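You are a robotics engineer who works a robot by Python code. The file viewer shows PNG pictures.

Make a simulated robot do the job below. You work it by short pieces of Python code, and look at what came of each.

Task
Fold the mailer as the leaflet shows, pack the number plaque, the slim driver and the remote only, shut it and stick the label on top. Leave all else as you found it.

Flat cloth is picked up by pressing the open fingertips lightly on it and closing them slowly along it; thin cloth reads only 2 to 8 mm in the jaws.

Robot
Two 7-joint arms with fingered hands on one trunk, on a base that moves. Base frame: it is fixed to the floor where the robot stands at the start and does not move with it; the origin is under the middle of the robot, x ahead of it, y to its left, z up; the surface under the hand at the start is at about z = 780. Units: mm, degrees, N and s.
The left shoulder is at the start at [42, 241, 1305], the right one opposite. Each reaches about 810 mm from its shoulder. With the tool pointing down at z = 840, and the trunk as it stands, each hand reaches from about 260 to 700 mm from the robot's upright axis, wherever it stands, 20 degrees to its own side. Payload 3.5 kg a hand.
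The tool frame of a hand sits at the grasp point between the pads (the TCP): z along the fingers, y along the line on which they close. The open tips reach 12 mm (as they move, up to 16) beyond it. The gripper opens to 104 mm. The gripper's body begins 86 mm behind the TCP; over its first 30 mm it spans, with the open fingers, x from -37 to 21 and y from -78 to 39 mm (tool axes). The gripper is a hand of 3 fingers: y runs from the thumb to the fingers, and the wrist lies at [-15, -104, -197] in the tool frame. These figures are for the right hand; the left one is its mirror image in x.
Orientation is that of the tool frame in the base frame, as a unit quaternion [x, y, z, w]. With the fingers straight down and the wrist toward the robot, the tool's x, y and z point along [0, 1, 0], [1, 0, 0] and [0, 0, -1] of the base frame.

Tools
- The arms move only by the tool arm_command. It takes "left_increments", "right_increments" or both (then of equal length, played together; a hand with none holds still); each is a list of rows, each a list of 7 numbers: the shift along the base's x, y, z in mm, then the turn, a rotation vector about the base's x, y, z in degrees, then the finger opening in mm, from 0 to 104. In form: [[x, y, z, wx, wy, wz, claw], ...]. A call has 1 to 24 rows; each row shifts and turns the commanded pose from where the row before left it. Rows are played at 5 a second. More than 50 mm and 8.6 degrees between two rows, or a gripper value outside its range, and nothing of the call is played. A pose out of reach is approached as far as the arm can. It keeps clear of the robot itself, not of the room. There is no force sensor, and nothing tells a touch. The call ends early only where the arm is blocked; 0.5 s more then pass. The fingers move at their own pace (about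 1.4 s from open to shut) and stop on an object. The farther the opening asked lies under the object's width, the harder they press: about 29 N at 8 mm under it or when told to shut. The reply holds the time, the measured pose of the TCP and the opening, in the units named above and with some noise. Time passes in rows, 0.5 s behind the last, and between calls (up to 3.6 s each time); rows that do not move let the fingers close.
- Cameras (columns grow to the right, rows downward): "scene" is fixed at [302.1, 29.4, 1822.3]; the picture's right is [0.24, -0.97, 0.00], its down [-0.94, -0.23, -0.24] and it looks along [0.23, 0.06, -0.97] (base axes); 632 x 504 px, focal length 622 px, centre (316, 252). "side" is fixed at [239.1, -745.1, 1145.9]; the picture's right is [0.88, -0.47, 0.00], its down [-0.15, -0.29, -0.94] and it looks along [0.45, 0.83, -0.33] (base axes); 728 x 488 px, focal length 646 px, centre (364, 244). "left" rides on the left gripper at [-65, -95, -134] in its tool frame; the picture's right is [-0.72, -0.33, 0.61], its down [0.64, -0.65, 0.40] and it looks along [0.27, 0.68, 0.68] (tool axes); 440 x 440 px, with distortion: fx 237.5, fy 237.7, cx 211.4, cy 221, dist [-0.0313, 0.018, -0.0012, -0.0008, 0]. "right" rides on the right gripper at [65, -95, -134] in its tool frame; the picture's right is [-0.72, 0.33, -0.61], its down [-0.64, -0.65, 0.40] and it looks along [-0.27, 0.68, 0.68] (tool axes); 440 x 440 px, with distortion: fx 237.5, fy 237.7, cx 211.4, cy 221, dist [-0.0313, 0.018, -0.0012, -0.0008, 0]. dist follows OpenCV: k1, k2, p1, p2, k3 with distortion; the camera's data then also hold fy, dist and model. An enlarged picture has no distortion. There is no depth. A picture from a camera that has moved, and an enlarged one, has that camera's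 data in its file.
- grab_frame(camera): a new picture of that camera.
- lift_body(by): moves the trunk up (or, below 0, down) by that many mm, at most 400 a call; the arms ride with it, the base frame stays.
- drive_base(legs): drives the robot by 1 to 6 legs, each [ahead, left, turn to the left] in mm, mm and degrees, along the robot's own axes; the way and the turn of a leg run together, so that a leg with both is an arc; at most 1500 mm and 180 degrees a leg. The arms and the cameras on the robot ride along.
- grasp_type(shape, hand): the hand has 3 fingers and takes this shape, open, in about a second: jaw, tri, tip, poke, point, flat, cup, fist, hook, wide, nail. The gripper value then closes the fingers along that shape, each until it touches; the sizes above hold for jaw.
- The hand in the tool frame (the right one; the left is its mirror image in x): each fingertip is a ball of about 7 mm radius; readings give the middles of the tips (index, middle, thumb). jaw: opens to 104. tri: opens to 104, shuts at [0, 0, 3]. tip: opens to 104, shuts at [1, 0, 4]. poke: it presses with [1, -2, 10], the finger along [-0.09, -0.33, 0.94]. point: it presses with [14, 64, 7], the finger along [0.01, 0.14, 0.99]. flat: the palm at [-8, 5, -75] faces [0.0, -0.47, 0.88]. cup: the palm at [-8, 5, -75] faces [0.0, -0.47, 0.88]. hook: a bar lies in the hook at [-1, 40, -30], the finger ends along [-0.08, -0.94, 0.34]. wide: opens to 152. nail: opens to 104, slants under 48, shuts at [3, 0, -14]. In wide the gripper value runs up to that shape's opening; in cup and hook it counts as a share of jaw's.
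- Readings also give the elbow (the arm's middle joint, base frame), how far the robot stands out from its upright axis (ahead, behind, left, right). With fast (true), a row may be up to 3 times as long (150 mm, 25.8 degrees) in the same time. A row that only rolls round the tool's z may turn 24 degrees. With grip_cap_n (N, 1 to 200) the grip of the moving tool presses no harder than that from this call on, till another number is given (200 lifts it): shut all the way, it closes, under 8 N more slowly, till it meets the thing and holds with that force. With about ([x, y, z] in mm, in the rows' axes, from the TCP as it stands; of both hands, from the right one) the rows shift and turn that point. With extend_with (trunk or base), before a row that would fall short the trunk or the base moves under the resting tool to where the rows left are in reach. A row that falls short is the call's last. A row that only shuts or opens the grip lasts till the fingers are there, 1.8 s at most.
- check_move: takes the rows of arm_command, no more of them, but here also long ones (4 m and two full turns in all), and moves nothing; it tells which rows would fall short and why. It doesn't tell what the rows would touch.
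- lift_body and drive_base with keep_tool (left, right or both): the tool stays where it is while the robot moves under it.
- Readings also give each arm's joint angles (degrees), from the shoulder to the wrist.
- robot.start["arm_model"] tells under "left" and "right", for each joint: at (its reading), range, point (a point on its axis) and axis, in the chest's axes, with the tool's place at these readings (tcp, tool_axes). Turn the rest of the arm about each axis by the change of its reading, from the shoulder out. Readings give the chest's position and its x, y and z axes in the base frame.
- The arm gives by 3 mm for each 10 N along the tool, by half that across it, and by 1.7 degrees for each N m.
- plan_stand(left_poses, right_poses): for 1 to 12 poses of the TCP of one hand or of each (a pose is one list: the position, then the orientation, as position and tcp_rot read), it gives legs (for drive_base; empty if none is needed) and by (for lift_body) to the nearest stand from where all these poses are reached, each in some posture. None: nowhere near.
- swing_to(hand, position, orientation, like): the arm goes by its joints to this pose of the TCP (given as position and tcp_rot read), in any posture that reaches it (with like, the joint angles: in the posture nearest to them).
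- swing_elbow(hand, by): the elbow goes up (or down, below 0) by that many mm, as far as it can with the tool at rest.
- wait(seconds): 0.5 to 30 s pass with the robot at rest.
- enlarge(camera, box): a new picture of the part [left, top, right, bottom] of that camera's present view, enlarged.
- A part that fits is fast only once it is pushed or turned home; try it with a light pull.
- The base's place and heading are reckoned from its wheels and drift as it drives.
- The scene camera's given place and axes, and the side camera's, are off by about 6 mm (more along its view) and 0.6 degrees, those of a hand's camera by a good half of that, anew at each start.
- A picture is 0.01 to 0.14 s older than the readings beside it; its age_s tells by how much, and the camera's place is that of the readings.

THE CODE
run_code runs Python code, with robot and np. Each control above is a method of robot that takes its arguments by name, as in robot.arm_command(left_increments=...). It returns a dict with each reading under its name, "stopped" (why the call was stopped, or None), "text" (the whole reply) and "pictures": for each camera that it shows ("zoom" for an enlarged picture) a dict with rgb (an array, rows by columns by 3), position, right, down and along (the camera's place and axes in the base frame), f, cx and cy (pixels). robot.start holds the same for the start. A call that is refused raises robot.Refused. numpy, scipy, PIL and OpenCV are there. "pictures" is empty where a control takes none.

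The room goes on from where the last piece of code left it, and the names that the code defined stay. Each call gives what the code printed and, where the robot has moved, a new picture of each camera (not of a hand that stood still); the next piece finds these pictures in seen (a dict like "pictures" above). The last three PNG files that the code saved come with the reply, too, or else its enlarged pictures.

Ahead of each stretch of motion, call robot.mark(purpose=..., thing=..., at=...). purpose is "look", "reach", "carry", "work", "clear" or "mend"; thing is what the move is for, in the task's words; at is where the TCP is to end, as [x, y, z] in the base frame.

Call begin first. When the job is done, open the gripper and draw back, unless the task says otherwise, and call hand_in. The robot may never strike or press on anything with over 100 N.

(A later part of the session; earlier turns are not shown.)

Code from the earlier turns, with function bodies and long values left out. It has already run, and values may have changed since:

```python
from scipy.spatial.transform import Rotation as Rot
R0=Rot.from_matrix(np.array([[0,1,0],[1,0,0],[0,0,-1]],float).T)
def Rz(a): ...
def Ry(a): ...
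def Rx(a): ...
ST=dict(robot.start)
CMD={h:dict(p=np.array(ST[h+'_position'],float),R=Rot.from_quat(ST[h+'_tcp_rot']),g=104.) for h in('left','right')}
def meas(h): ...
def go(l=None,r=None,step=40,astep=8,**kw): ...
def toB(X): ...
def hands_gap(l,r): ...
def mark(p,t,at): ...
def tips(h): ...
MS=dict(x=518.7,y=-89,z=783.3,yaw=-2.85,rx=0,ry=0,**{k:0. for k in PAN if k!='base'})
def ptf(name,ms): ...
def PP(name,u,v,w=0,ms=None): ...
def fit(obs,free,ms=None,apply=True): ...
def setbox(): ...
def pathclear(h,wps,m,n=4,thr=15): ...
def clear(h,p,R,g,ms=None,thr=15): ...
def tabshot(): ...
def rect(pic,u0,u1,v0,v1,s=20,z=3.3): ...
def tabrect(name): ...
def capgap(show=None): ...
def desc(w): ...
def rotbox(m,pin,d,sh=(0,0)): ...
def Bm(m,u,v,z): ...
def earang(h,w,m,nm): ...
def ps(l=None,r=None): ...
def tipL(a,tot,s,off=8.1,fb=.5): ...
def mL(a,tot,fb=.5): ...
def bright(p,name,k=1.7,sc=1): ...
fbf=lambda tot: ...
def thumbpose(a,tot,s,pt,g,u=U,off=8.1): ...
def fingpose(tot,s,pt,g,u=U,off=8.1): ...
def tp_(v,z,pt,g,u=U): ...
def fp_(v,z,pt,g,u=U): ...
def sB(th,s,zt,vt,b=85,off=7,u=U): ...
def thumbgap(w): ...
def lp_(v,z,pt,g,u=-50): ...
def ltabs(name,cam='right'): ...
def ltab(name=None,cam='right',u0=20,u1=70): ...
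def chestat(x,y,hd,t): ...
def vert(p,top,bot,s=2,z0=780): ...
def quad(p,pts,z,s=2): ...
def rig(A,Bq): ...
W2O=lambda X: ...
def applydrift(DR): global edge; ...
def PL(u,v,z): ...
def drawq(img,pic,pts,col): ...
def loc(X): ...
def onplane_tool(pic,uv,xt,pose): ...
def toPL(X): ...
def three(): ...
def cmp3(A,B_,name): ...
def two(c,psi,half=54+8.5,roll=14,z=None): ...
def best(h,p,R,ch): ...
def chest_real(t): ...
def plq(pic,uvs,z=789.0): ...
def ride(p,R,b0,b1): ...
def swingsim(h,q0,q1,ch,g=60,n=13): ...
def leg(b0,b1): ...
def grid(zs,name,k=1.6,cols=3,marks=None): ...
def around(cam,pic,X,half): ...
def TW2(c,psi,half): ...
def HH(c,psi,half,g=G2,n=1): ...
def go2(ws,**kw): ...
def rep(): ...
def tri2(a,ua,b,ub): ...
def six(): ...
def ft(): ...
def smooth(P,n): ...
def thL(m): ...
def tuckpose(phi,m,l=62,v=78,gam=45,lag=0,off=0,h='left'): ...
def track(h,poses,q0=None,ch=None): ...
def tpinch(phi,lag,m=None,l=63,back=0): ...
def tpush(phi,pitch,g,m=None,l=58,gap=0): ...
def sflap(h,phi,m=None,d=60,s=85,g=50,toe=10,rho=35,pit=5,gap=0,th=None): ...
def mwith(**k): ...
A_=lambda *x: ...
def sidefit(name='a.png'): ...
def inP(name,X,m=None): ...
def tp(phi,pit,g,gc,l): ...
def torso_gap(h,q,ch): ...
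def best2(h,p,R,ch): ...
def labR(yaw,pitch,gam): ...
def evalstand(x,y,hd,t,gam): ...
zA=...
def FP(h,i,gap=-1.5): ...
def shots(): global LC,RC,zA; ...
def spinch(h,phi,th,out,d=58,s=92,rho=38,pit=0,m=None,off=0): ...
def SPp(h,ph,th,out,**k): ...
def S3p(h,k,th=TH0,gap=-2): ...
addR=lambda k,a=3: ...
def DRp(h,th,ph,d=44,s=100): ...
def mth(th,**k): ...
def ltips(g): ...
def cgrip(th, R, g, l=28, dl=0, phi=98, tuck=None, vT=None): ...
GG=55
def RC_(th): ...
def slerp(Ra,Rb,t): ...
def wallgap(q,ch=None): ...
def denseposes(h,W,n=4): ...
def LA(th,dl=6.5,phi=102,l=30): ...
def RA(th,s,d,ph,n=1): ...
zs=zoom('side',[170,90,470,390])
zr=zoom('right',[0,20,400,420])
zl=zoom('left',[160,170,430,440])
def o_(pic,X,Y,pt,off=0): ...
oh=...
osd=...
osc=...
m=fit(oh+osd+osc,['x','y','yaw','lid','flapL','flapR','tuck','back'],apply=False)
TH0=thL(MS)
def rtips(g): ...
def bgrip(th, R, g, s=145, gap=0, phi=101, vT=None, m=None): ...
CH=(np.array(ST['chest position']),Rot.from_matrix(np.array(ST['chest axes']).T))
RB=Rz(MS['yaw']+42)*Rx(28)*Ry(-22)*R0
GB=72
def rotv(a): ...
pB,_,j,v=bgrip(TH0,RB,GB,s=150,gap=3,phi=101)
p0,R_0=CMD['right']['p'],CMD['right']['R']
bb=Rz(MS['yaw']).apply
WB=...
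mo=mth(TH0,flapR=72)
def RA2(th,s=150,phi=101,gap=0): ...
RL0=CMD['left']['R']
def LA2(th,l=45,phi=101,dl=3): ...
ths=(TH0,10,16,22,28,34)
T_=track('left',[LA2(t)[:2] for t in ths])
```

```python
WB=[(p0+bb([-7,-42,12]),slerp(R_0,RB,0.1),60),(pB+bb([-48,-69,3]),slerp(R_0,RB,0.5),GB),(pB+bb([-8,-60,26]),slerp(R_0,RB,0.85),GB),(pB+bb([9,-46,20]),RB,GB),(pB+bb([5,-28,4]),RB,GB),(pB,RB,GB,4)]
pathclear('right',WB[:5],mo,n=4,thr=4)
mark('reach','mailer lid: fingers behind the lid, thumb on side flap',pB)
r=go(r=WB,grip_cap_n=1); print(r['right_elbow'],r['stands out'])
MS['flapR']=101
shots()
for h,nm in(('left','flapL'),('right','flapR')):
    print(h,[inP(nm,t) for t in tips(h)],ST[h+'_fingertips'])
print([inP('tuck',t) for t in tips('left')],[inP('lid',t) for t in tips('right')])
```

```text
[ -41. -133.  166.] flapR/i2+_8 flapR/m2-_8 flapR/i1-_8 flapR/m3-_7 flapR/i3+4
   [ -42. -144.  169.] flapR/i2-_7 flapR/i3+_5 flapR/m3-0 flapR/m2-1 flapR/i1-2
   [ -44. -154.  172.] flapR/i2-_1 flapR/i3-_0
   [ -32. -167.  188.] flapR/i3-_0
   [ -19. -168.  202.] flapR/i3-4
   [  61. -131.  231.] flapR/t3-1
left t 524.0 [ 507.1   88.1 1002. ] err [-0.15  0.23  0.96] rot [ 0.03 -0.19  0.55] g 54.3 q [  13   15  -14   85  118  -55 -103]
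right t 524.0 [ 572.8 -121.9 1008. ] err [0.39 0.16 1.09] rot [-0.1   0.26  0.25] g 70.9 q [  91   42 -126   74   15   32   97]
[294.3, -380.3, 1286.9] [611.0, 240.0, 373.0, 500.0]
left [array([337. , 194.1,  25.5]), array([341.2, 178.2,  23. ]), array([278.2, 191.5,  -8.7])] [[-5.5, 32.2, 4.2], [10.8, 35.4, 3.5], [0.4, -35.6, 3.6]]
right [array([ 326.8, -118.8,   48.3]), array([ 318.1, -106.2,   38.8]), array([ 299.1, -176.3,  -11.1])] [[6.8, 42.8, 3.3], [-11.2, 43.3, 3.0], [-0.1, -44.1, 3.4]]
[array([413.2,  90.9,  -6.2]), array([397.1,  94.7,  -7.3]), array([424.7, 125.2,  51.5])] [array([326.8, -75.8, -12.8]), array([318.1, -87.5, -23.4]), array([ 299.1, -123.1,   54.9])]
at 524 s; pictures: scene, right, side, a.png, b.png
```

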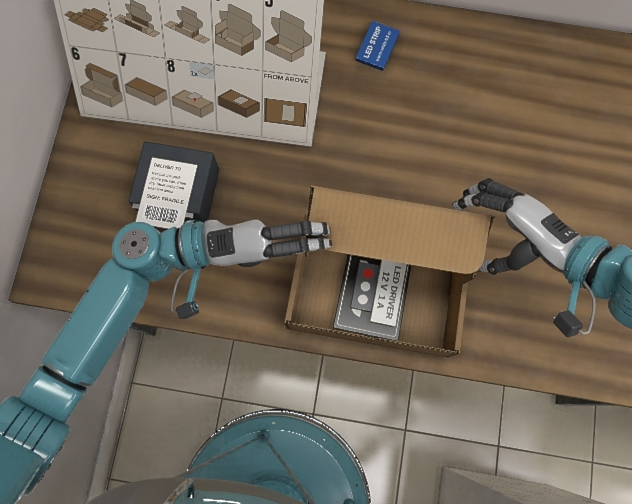

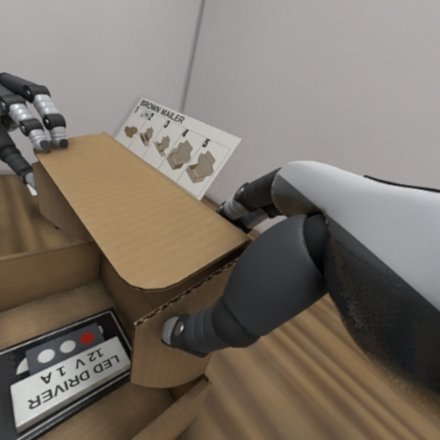

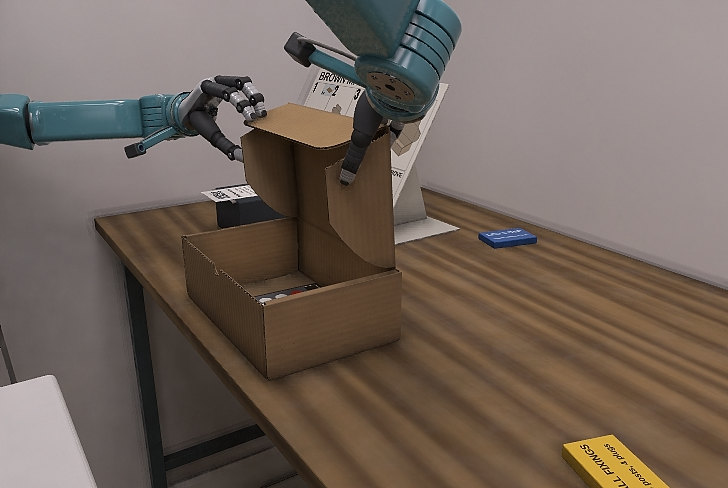

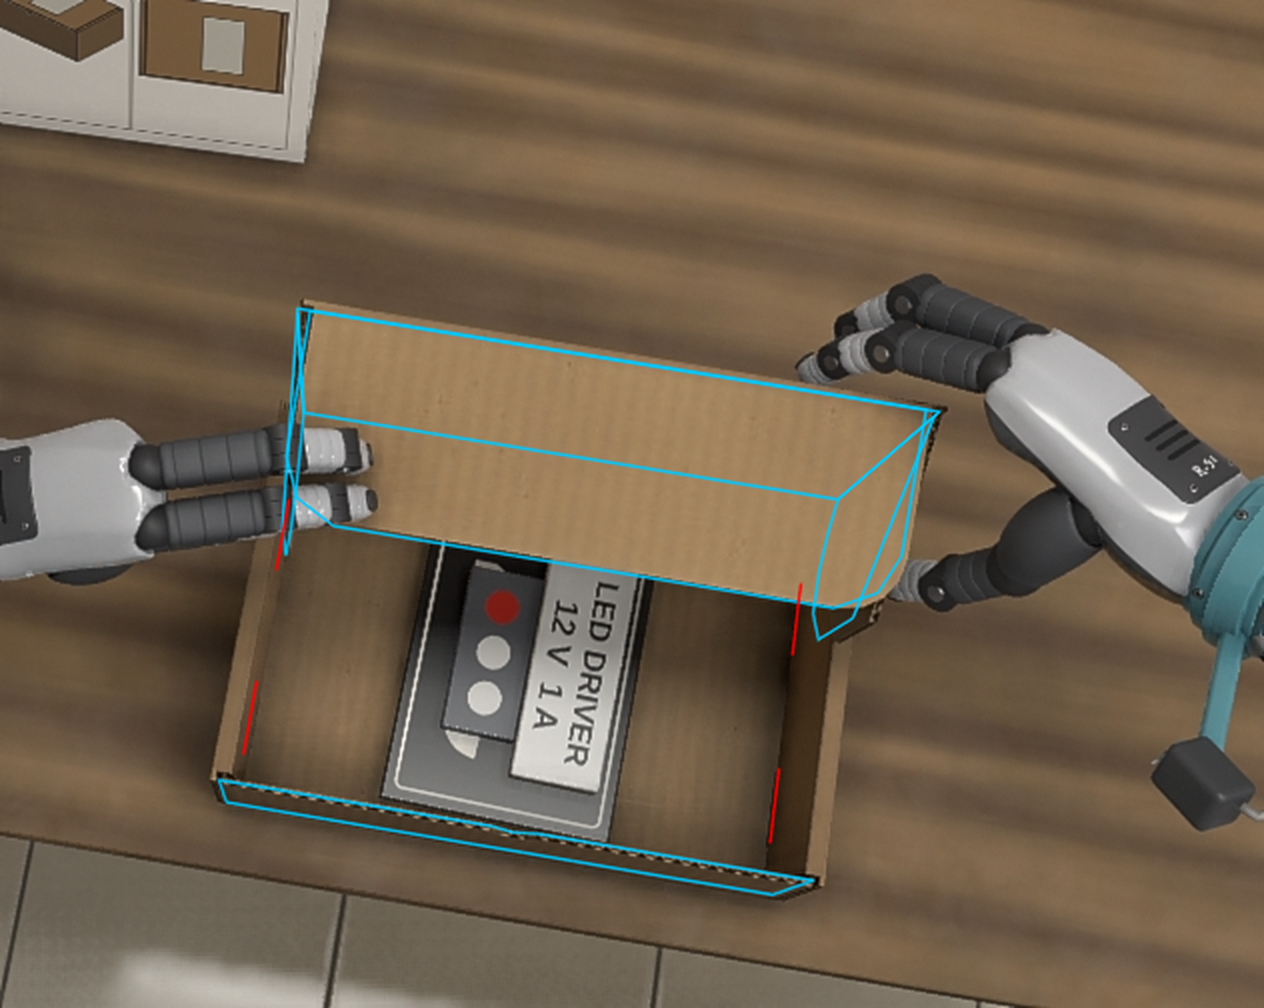

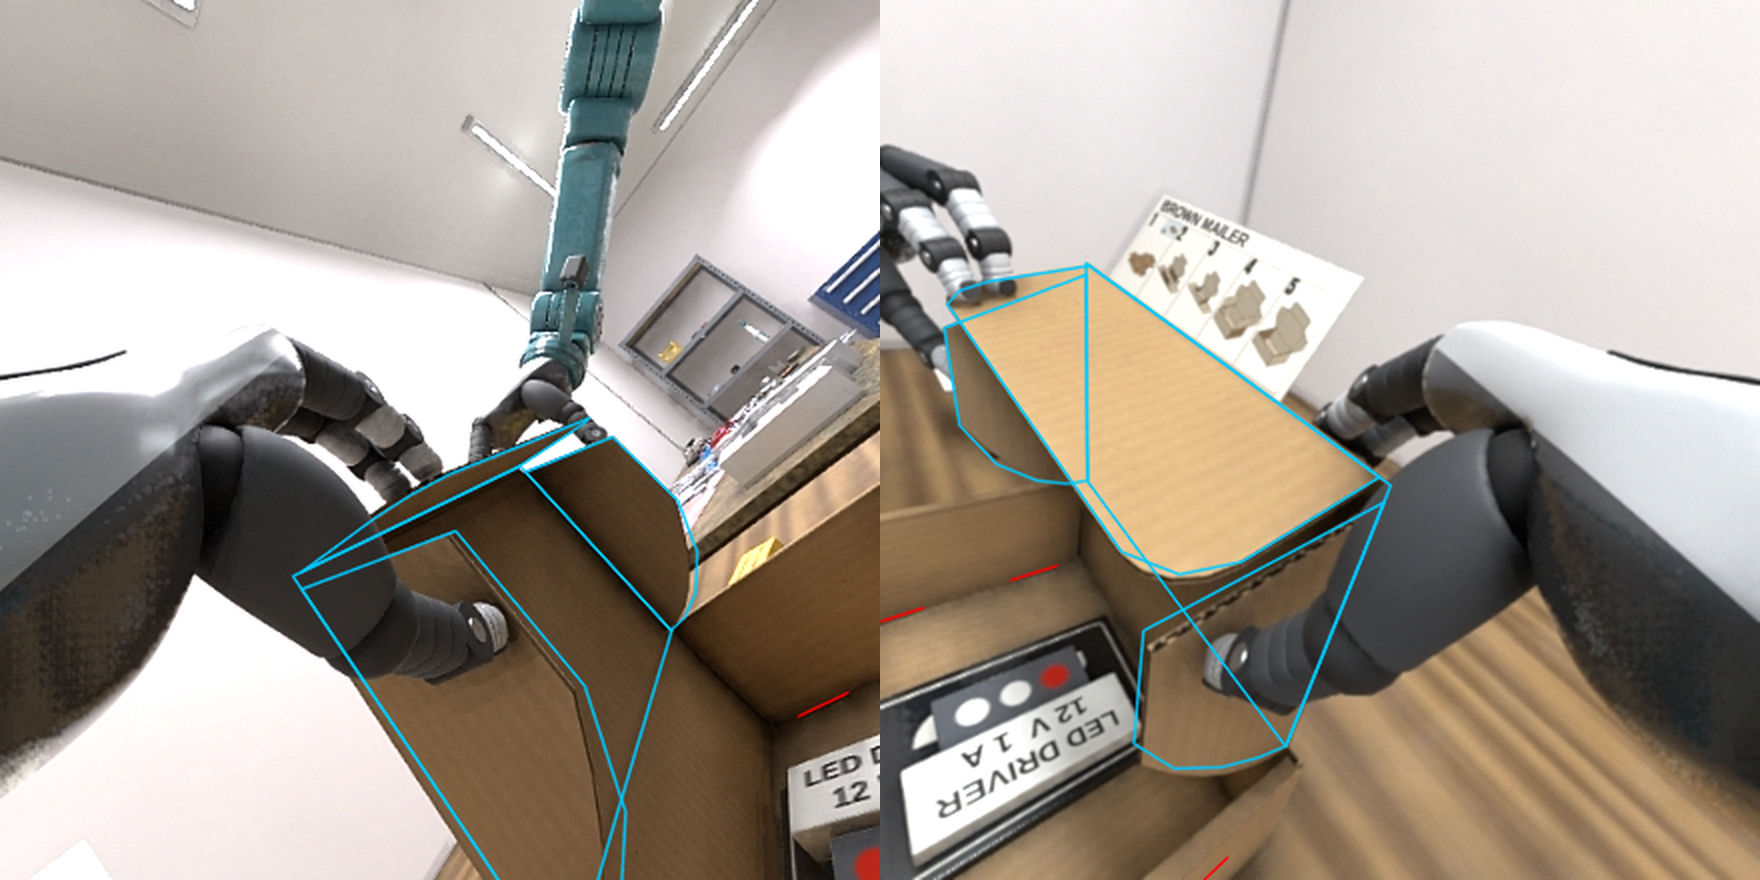

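```python
L_=[LA2(TH0,l=52,phi=101),LA2(7,l=51,phi=103),LA2(11,l=50,phi=104),LA2(15,l=49,phi=104)]
R_=[RA2(TH0+0.5,phi=102),RA2(7.5,s=149.5,phi=103),RA2(11.5,s=149,phi=103),RA2(15.5,s=148.5,phi=103)]
mark('work','mailer lid',R_[-1][0])
r=go(l=L_,r=R_,grip_cap_n=1)
MS['lid']=15+90-MS['back']; MS['flapL']=101
shots(); zs=sidefit('c.png')
for h,nm in(('left','flapL'),('right','flapR')):
    print(h,[inP(nm,t) for t in tips(h)],ST[h+'_fingertips'])
print([inP('tuck',t) for t in tips('left')],[inP('lid',t) for t in tips('right')])
```

```text
left t 525.3 [484.2  76.6 986.9] err [-0.25 -1.1   0.03] rot [-0.12 -0.19  0.42] g 55.0 q [   9   12  -13   84  119  -58 -116]
right t 525.3 [ 542.1 -122.3  996.7] err [ 0.28 -0.5   0.72] rot [-0.02  0.25  0.28] g 75.4 q [  78   52 -111   86   17   24   75]
left [array([339.5, 194.9,  27.9]), array([342.7, 178.6,  27.2]), array([280.8, 192.2,  -6.3])] [[-5.5, 32.2, 4.2], [10.8, 35.4, 3.5], [0.4, -35.6, 3.6]]
right [array([ 324.4, -122.3,   50.9]), array([ 315.4, -112.3,   39.2]), array([ 296.2, -181.4,  -12.1])] [[6.5, 44.4, 4.4], [-11.1, 41.5, 3.6], [-1.0, -46.1, 2.7]]
[array([409.4,  81.2,  -8. ]), array([393.3,  85.1,  -8.1]), array([424.3, 115.4,  49. ])] [array([324.4, -72.6,  -9.9]), array([315.4, -86. , -17.5]), array([ 296.2, -123.1,   60.1])]
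at 525 s; pictures: scene, right, left, side, a.png, b.png, c.png
```

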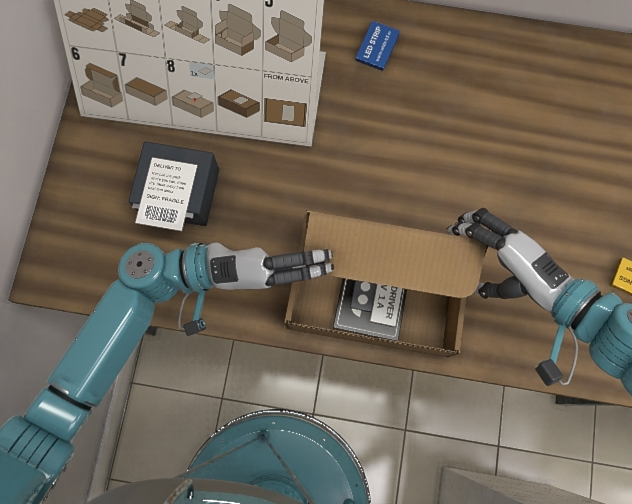

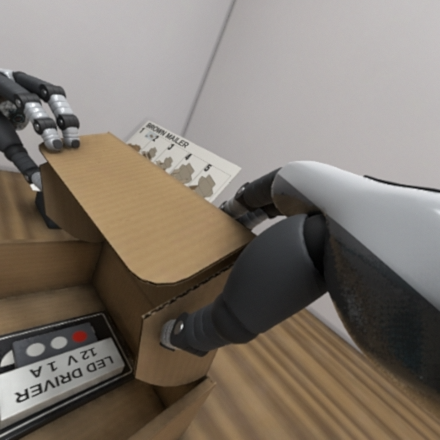

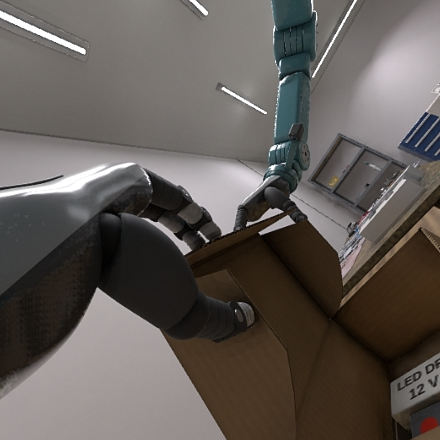

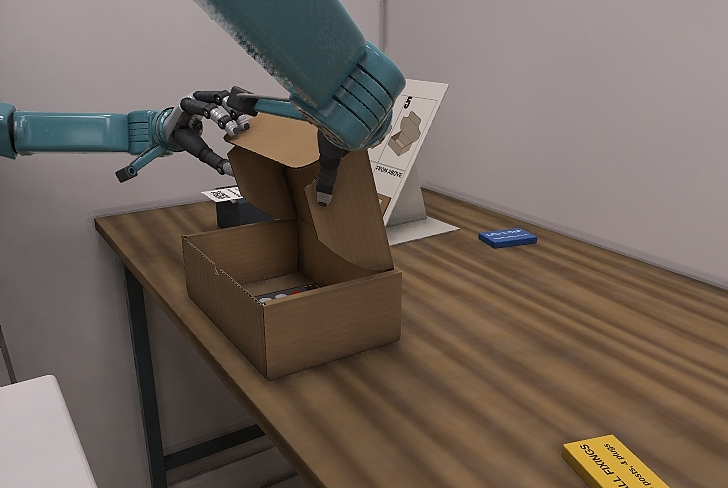

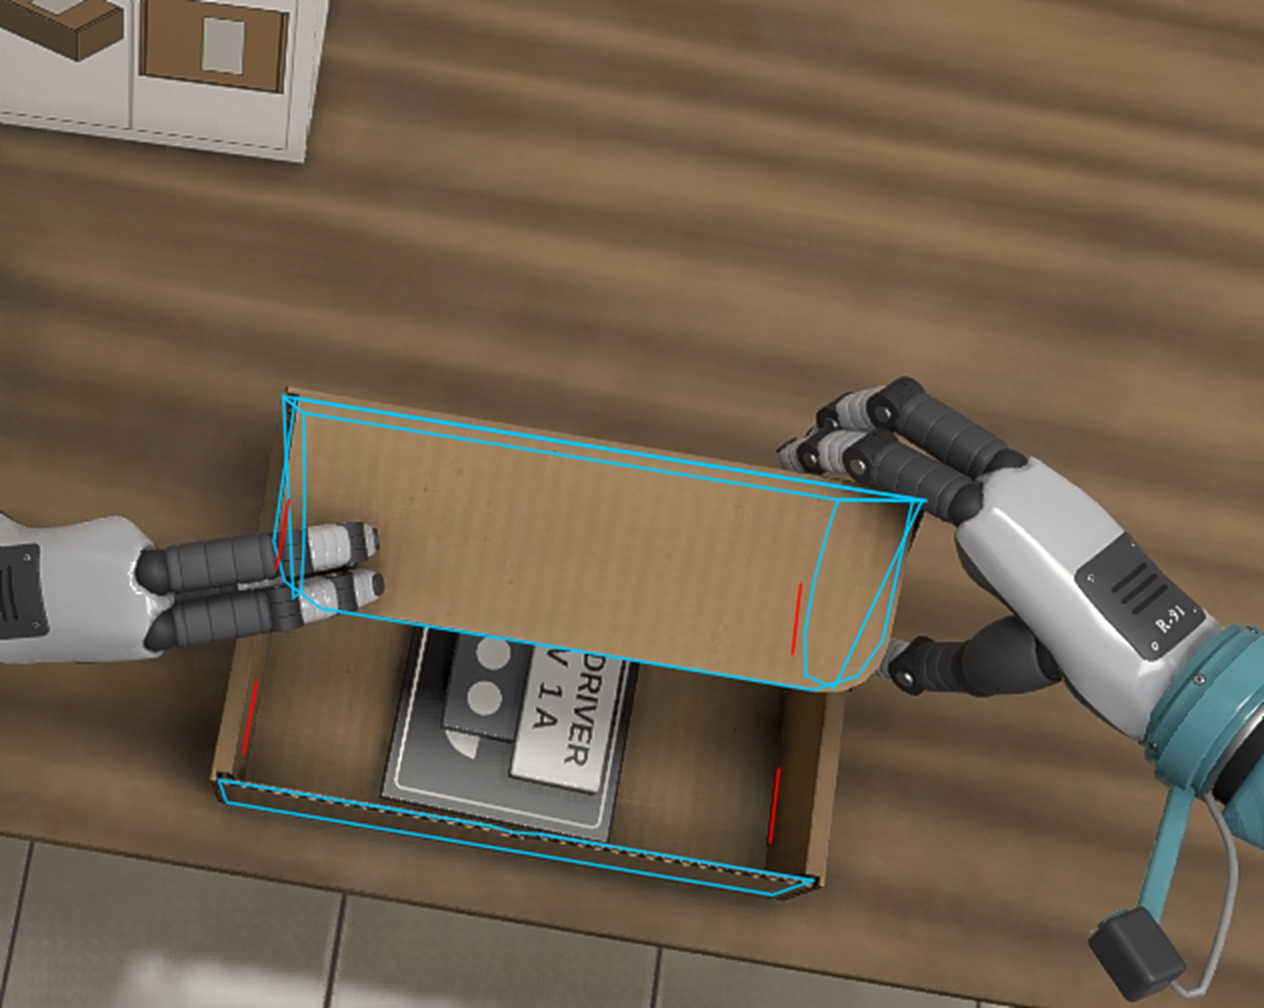

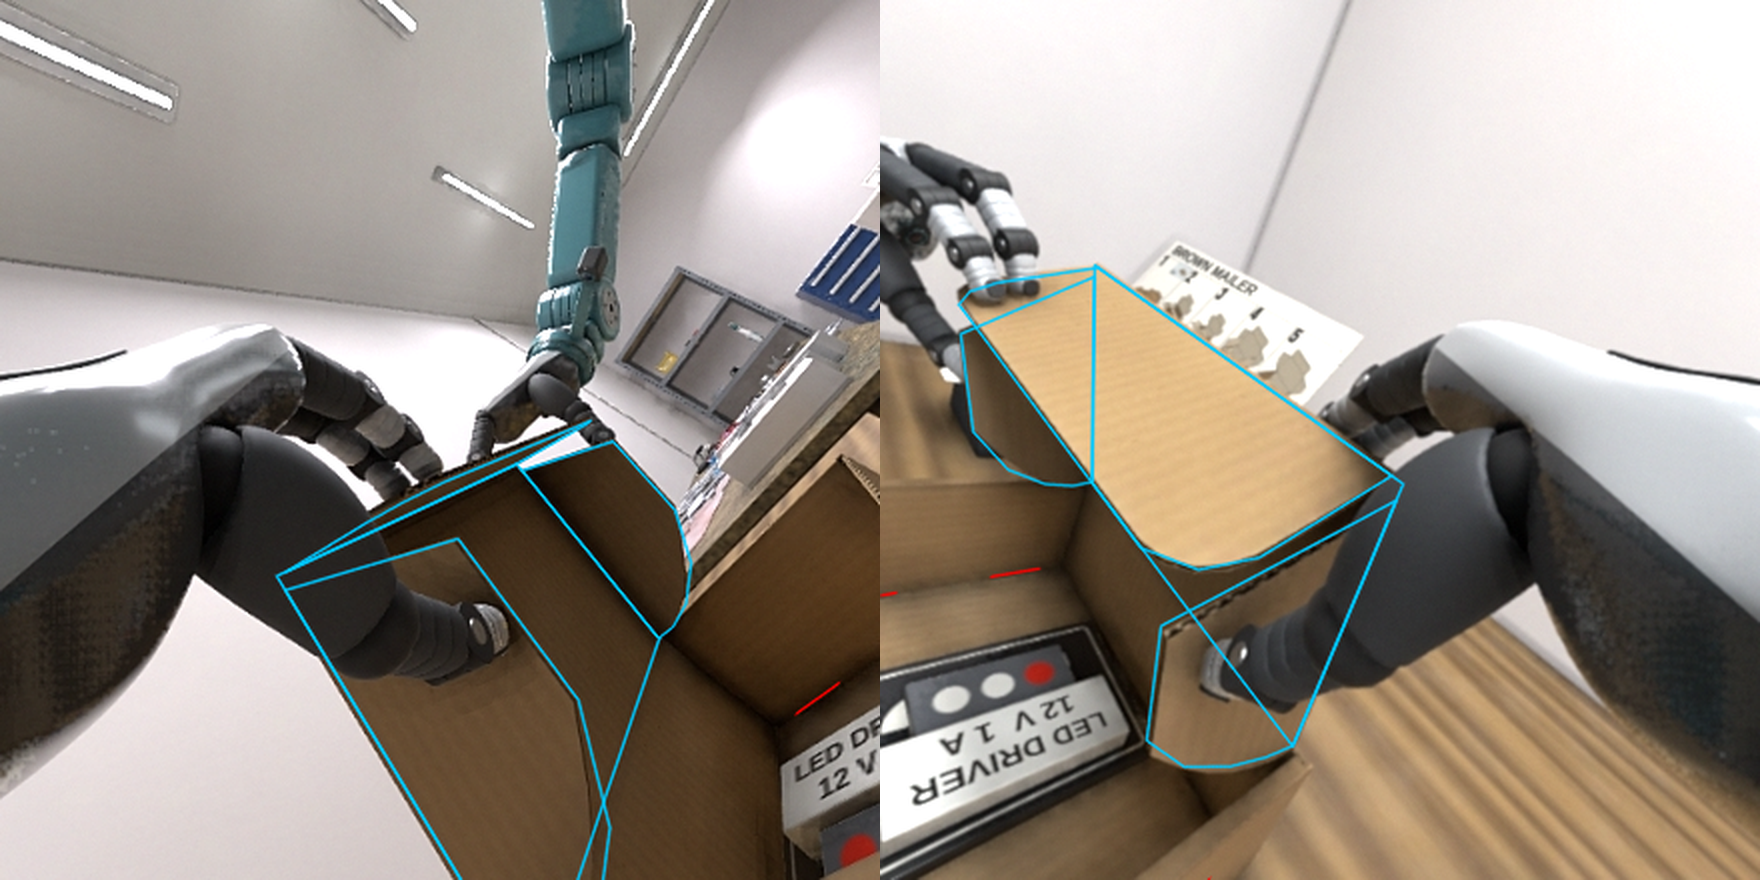

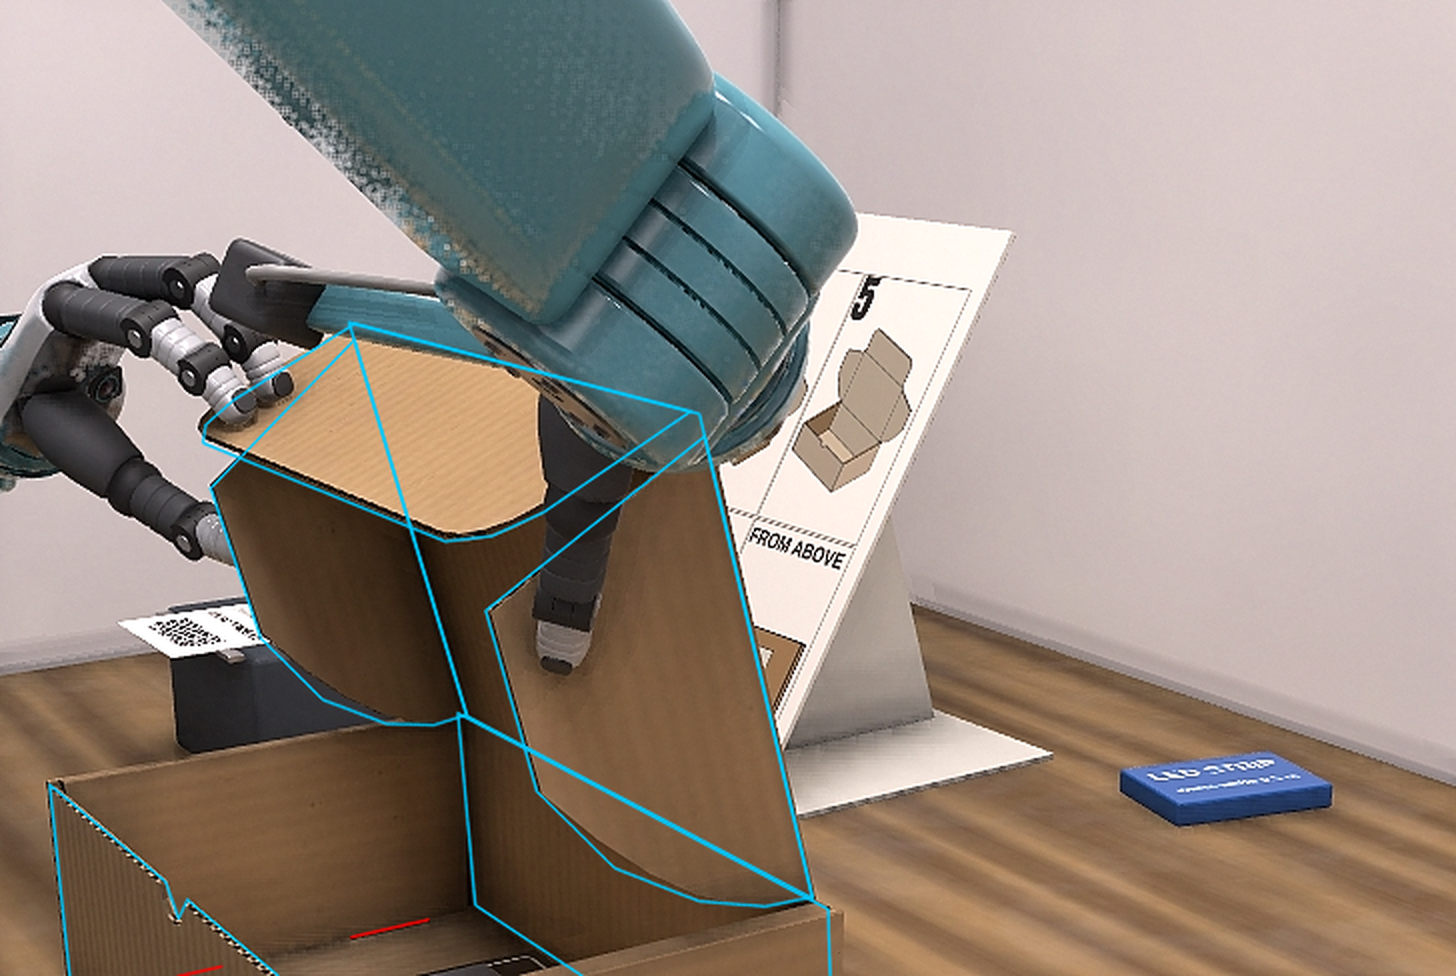

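```python
L_=[LA2(19,l=48,phi=104),LA2(23,l=47,phi=104),LA2(27,l=46,phi=103),LA2(31.5,l=45,phi=100),LA2(36,l=44,phi=97)]
R_=[RA2(19.5,s=148,phi=103),RA2(23.5,s=147.5,phi=103),RA2(27.5,s=147,phi=102),RA2(32,s=146.5,phi=100),RA2(36.5,s=146,phi=97)]
mark('work','mailer lid',R_[-1][0])
r=go(l=L_,r=R_,grip_cap_n=1)
MS['lid']=35.5+90-MS['back']; MS['flapL']=94; MS['flapR']=95
shots(); zs=sidefit('c.png')
for h,nm in(('left','flapL'),('right','flapR')):
    print(h,[inP(nm,t) for t in tips(h)],ST[h+'_fingertips'])
print([inP('tuck',t) for t in tips('left')],[inP('lid',t) for t in tips('right')])
```

```text
left t 526.7 [448.1  84.8 947.2] err [-0.42  1.46  0.18] rot [-0.21 -0.17  0.5 ] g 55.0 q [   4   11  -12   78  124  -67 -141]
right t 526.7 [ 500.6 -130.4  966.9] err [0.15 0.5  0.38] rot [0.29 0.08 0.06] g 74.3 q [ 51  58 -87  91  24  28  42]
left [array([341.9, 186.7,  25.9]), array([343.5, 170.4,  23.2]), array([283.9, 194.2,  -8.9])] [[-5.5, 32.2, 4.2], [10.8, 35.4, 3.5], [0.4, -35.6, 3.6]]
right [array([ 322.1, -116.6,   44.1]), array([ 312.2, -109.6,   32.6]), array([ 298.7, -184.3,   -9.9])] [[5.3, 44.6, 3.2], [-11.1, 41.5, 3.6], [-0.6, -44.9, 2.4]]
[array([405.5,  92.2,  -9.6]), array([389.4,  96. ,  -8.2]), array([426.2, 126.4,  45.4])] [array([322.1, -79.1,  -9.7]), array([312.2, -91.1, -15.7]), array([ 298.7, -127. ,   62.5])]
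at 527 s; pictures: scene, right, left, side, a.png, b.png, c.png
```

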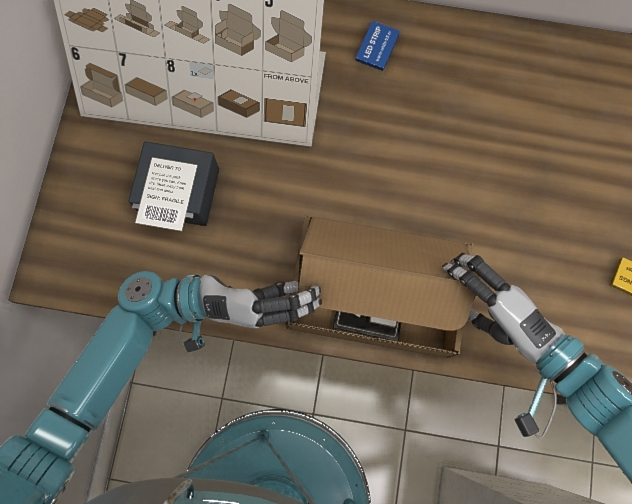

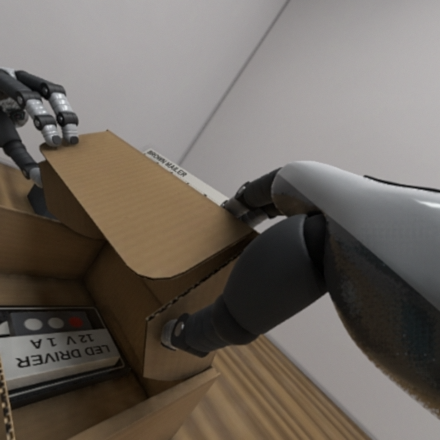

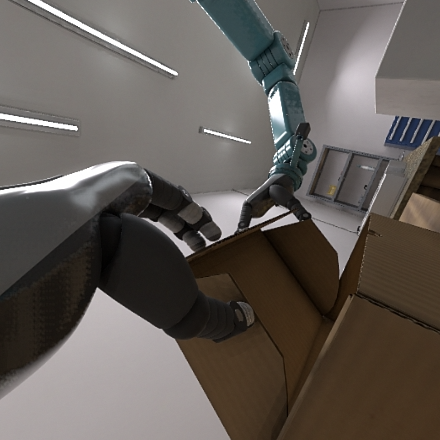

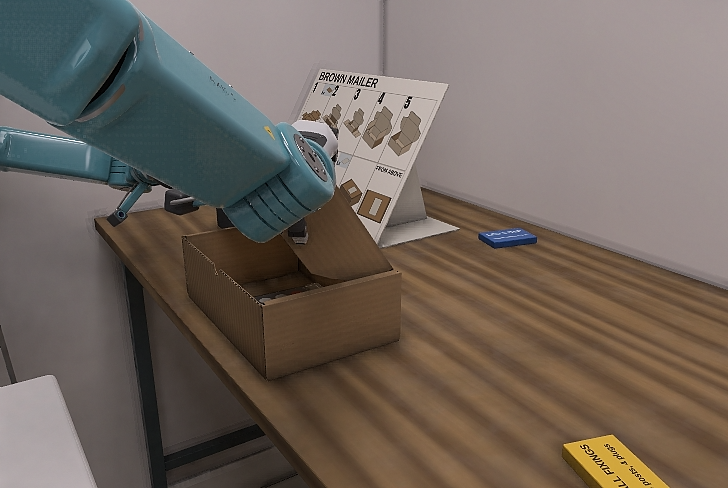

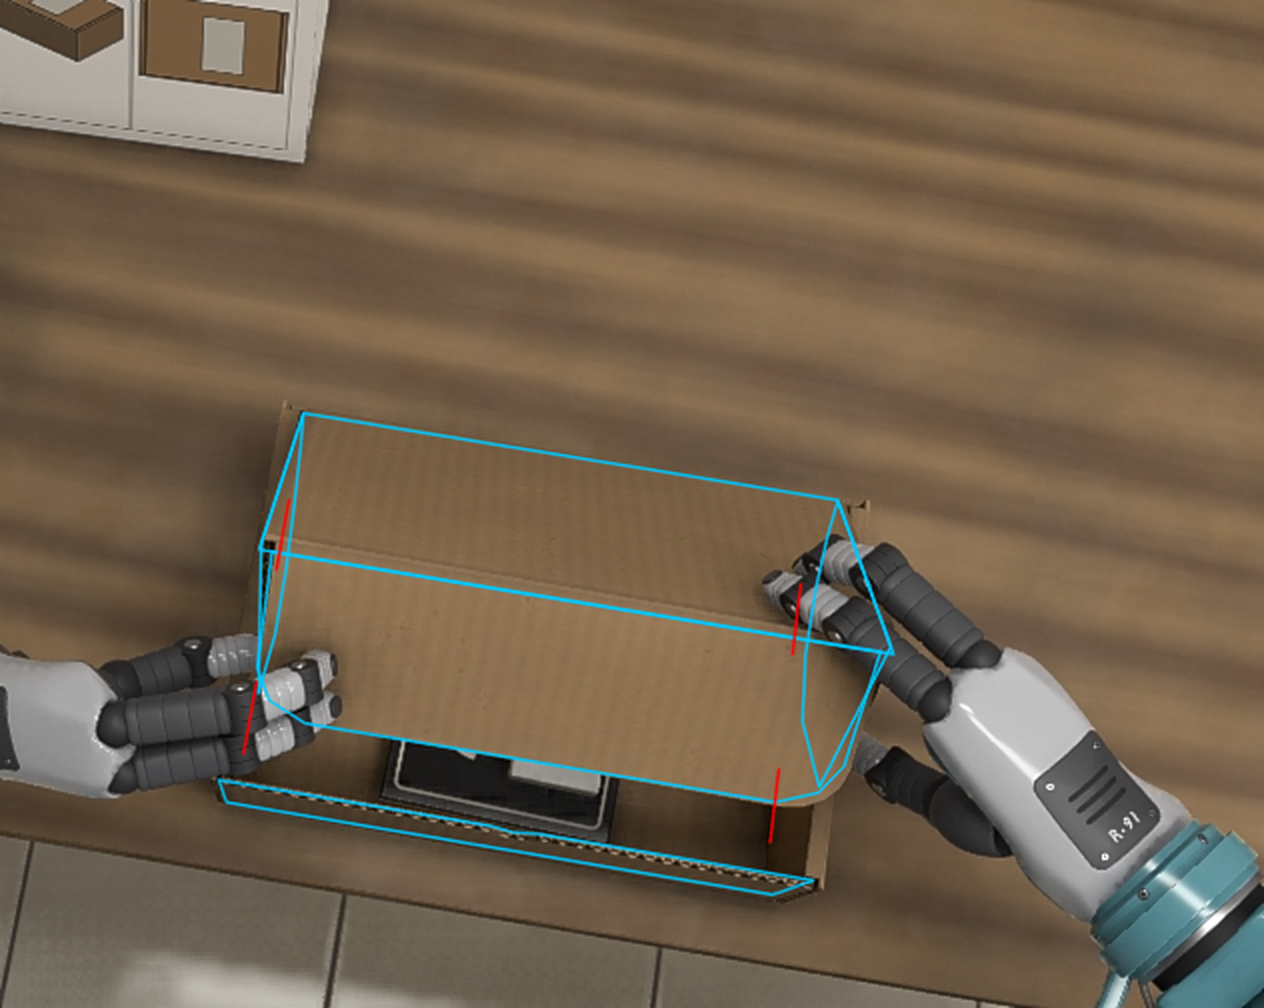

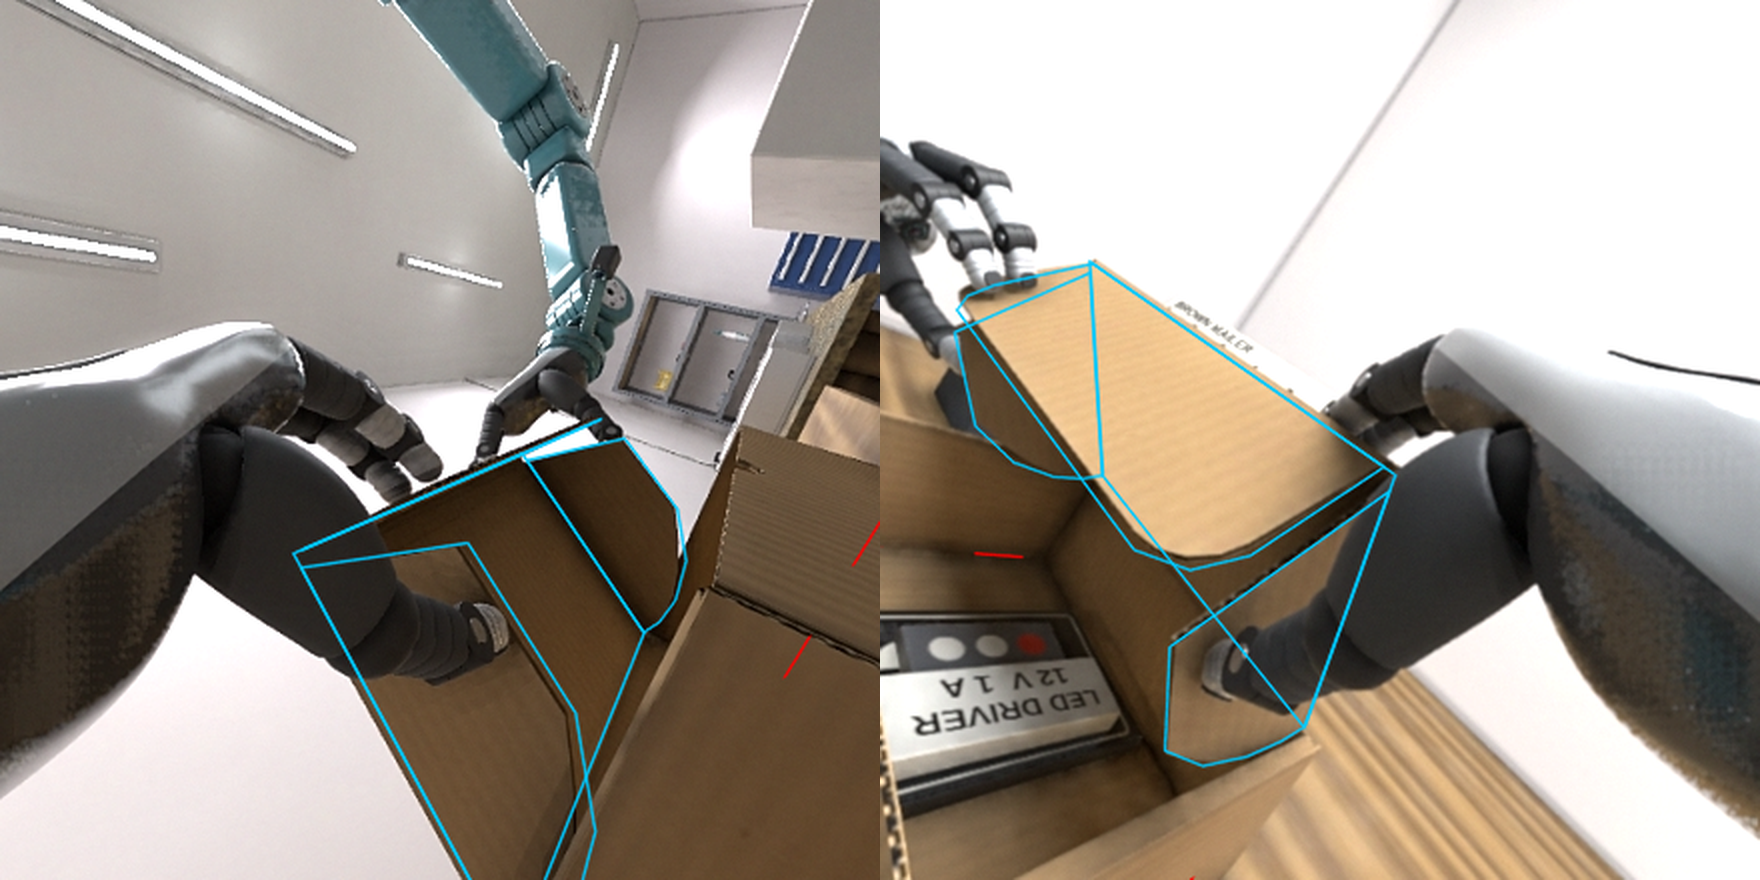

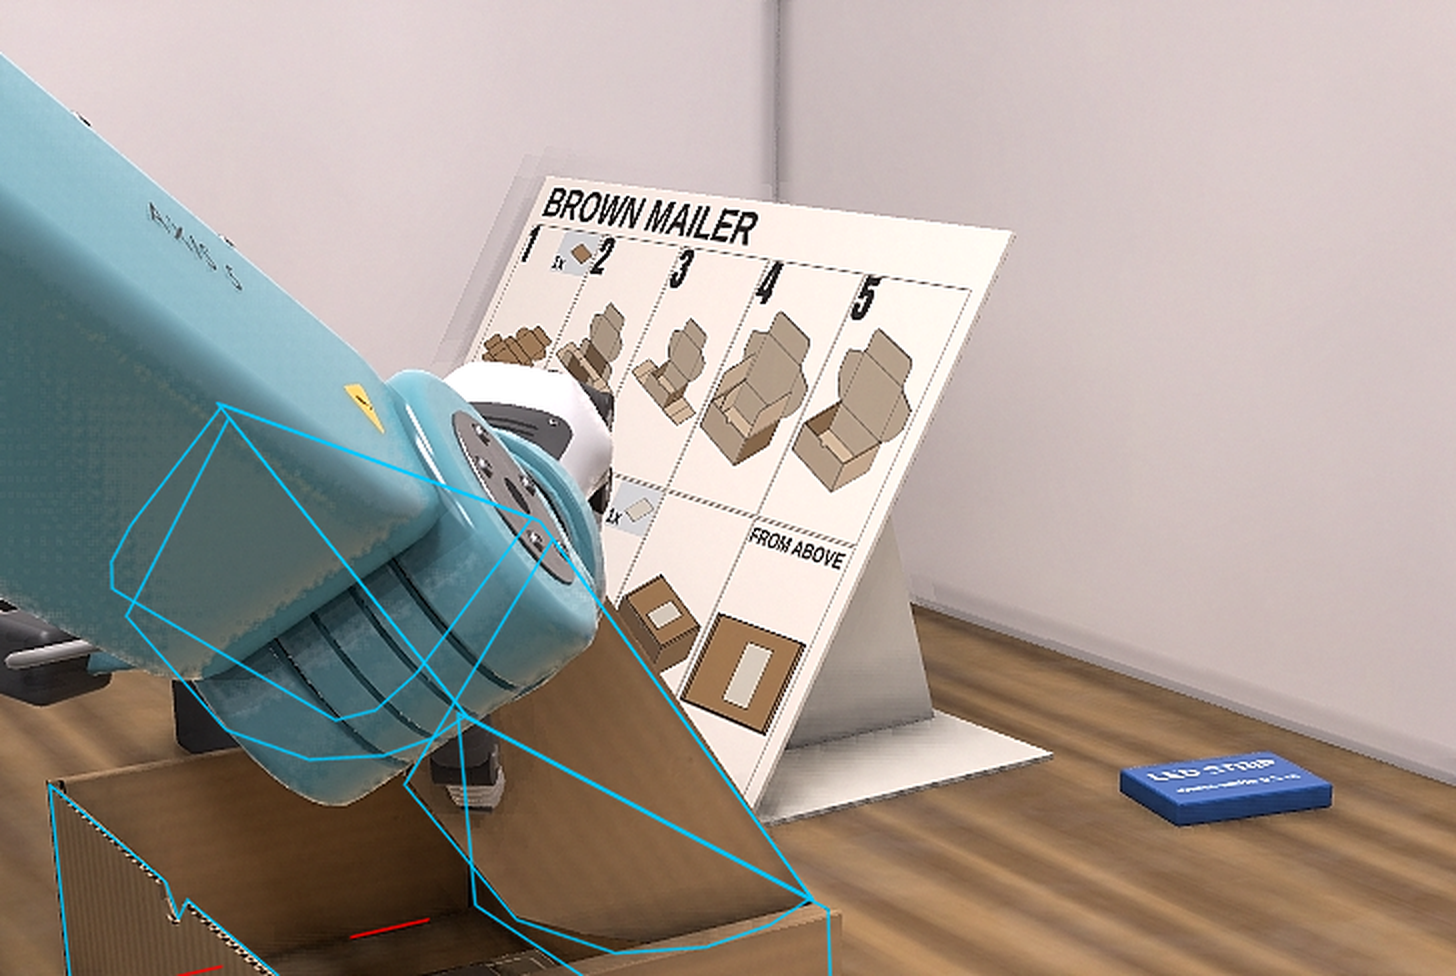

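```python
RL1=CMD['left']['R']; RR1=CMD['right']['R']
RE=Rz(MS['yaw']-42)*Ry(-55)*R0
def ltuck(th,R,tuck,l=40,v=98,dl=2,g=GG,m=None):
    mm=dict(m or MS); mm['lid']=th+90-mm['back']; mm['tuck']=tuck
    Rt,tt=ptf('tuck',mm); T=R.apply(ltips(g)); j=int(np.argmax(T[:2]@Rt.apply([0,0,1])))
    return (PP('tuck',344+l,v,-10+dl,mm)-T[j],R,g)
def rlid(th,R,s=146,v=-85,gap=0,g=GB,m=None):
    mm=dict(m or MS); mm['lid']=th+90-mm['back']
    Rl,tl=ptf('lid',mm); T=R.apply(rtips(g)); j=int(np.argmax(T[:2]@Rl.apply([0,0,1])))
    p=PP('lid',175+s,v,-10-gap,mm)-T[0]; p=p-Rl.apply([0,0,1])*((T[j]-T[0])@Rl.apply([0,0,1]))
    return (p,R,g)
plan=[(39,0.15,101,44,102,0.1,-84),(42,0.3,102,43,105,0.2,-88),(45,0.45,102,42,106,0.3,-89),(48,0.6,103,41,105,0.4,-89),(51,0.75,104,40,103,0.5,-89),(54,0.9,105,40,101,0.6,-89),(57,1,106,40,100,0.7,-89),(62,1,106,39,100,0.85,-89),(68,1,105,38,100,1,-89)]
L_=[ltuck(th,slerp(RL1,RE,a),tk,l,v) for th,a,tk,l,v,b,vr in plan]
R_=[rlid(th+0.5,slerp(RR1,RB,b),v=vr) for th,a,tk,l,v,b,vr in plan]
TL=track('left',[w[:2] for w in L_]); TR=track('right',[w[:2] for w in R_])
for P_,wl,wr,a,b in zip(plan,L_,R_,TL,TR):
    mm=mth(P_[0],tuck=P_[2],flapL=89,flapR=89)
    print(P_[0],np.round(wl[0]),a[2:],wallgap(a[0]),torso_gap('left',np.array(a[0],float),CH),clear('left',*wl,mm,9),'|',b[2:],clear('right',*wr,mm,9),np.round(toB(PP('tuck',423.3,0,-3,mm))))
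print(np.degrees((RE*RL1.inv()).magnitude()))
```

```text
39 [438.  90. 941.] (6, 34) 156 52 tuck/m3-_3 flapL/t3-_1 tuck/i3-4 | (3, 52) flapR/t3-_3 lid/i3-_2 lid/m3-6 lid/i2-7 flapR/t2-7 [-76.  -0. 163.]
42 [429.  91. 934.] (6, 32) 163 38 tuck/m3-_2 flapL/t3-6 tuck/i3-6 | (3, 52) lid/i3-_2 flapR/t3-1 lid/m3-5 lid/i2-8 [-79.  -0. 153.]
45 [421.  90. 927.] (6, 30) 169 23 tuck/m3-_2 tuck/i3-7 | (3, 51) lid/i3-_2 lid/m3-4 flapR/t3-4 [-82.  -0. 145.]
48 [414.  87. 921.] (6, 28) 177 9 tuck/m3-_2 tuck/i3-8 | (3, 50) lid/i3-_2 lid/m3-3 [-83.  -0. 135.]
51 [408.  83. 915.] (6, 26) 185 -5 tuck/m3-_2 front/t3-8 tuck/i3-9 | (3, 48) lid/i3-_2 lid/m3-1 [-84.   0. 126.]
54 [402.  78. 908.] (6, 23) 199 -24 tuck/m3-_2 tuck/i3-9 tuck/m2-9 | (3, 45) lid/i3-_2 lid/m3-0 [-85.  -0. 117.]
57 [398.  76. 900.] (3, 21) 209 -34 tuck/m3-_2 tuck/m2-8 tuck/i3-9 | (3, 42) lid/i3-_2 lid/m3-_1 [-85.  -0. 107.]
62 [394.  75. 887.] (3, 20) 213 -35 tuck/m3-_2 tuck/m2-6 | (5, 38) lid/m3-_2 lid/i3-_0 [-85.  -0.  93.]
68 [390.  75. 871.] (4, 18) 223 -37 tuck/m3-_2 tuck/m2-5 | (5, 33) lid/m3-_2 lid/i3-2 [-86.  -0.  75.]
45.459843379753785
at 527 s; pictures: none, as the robot has not moved
```

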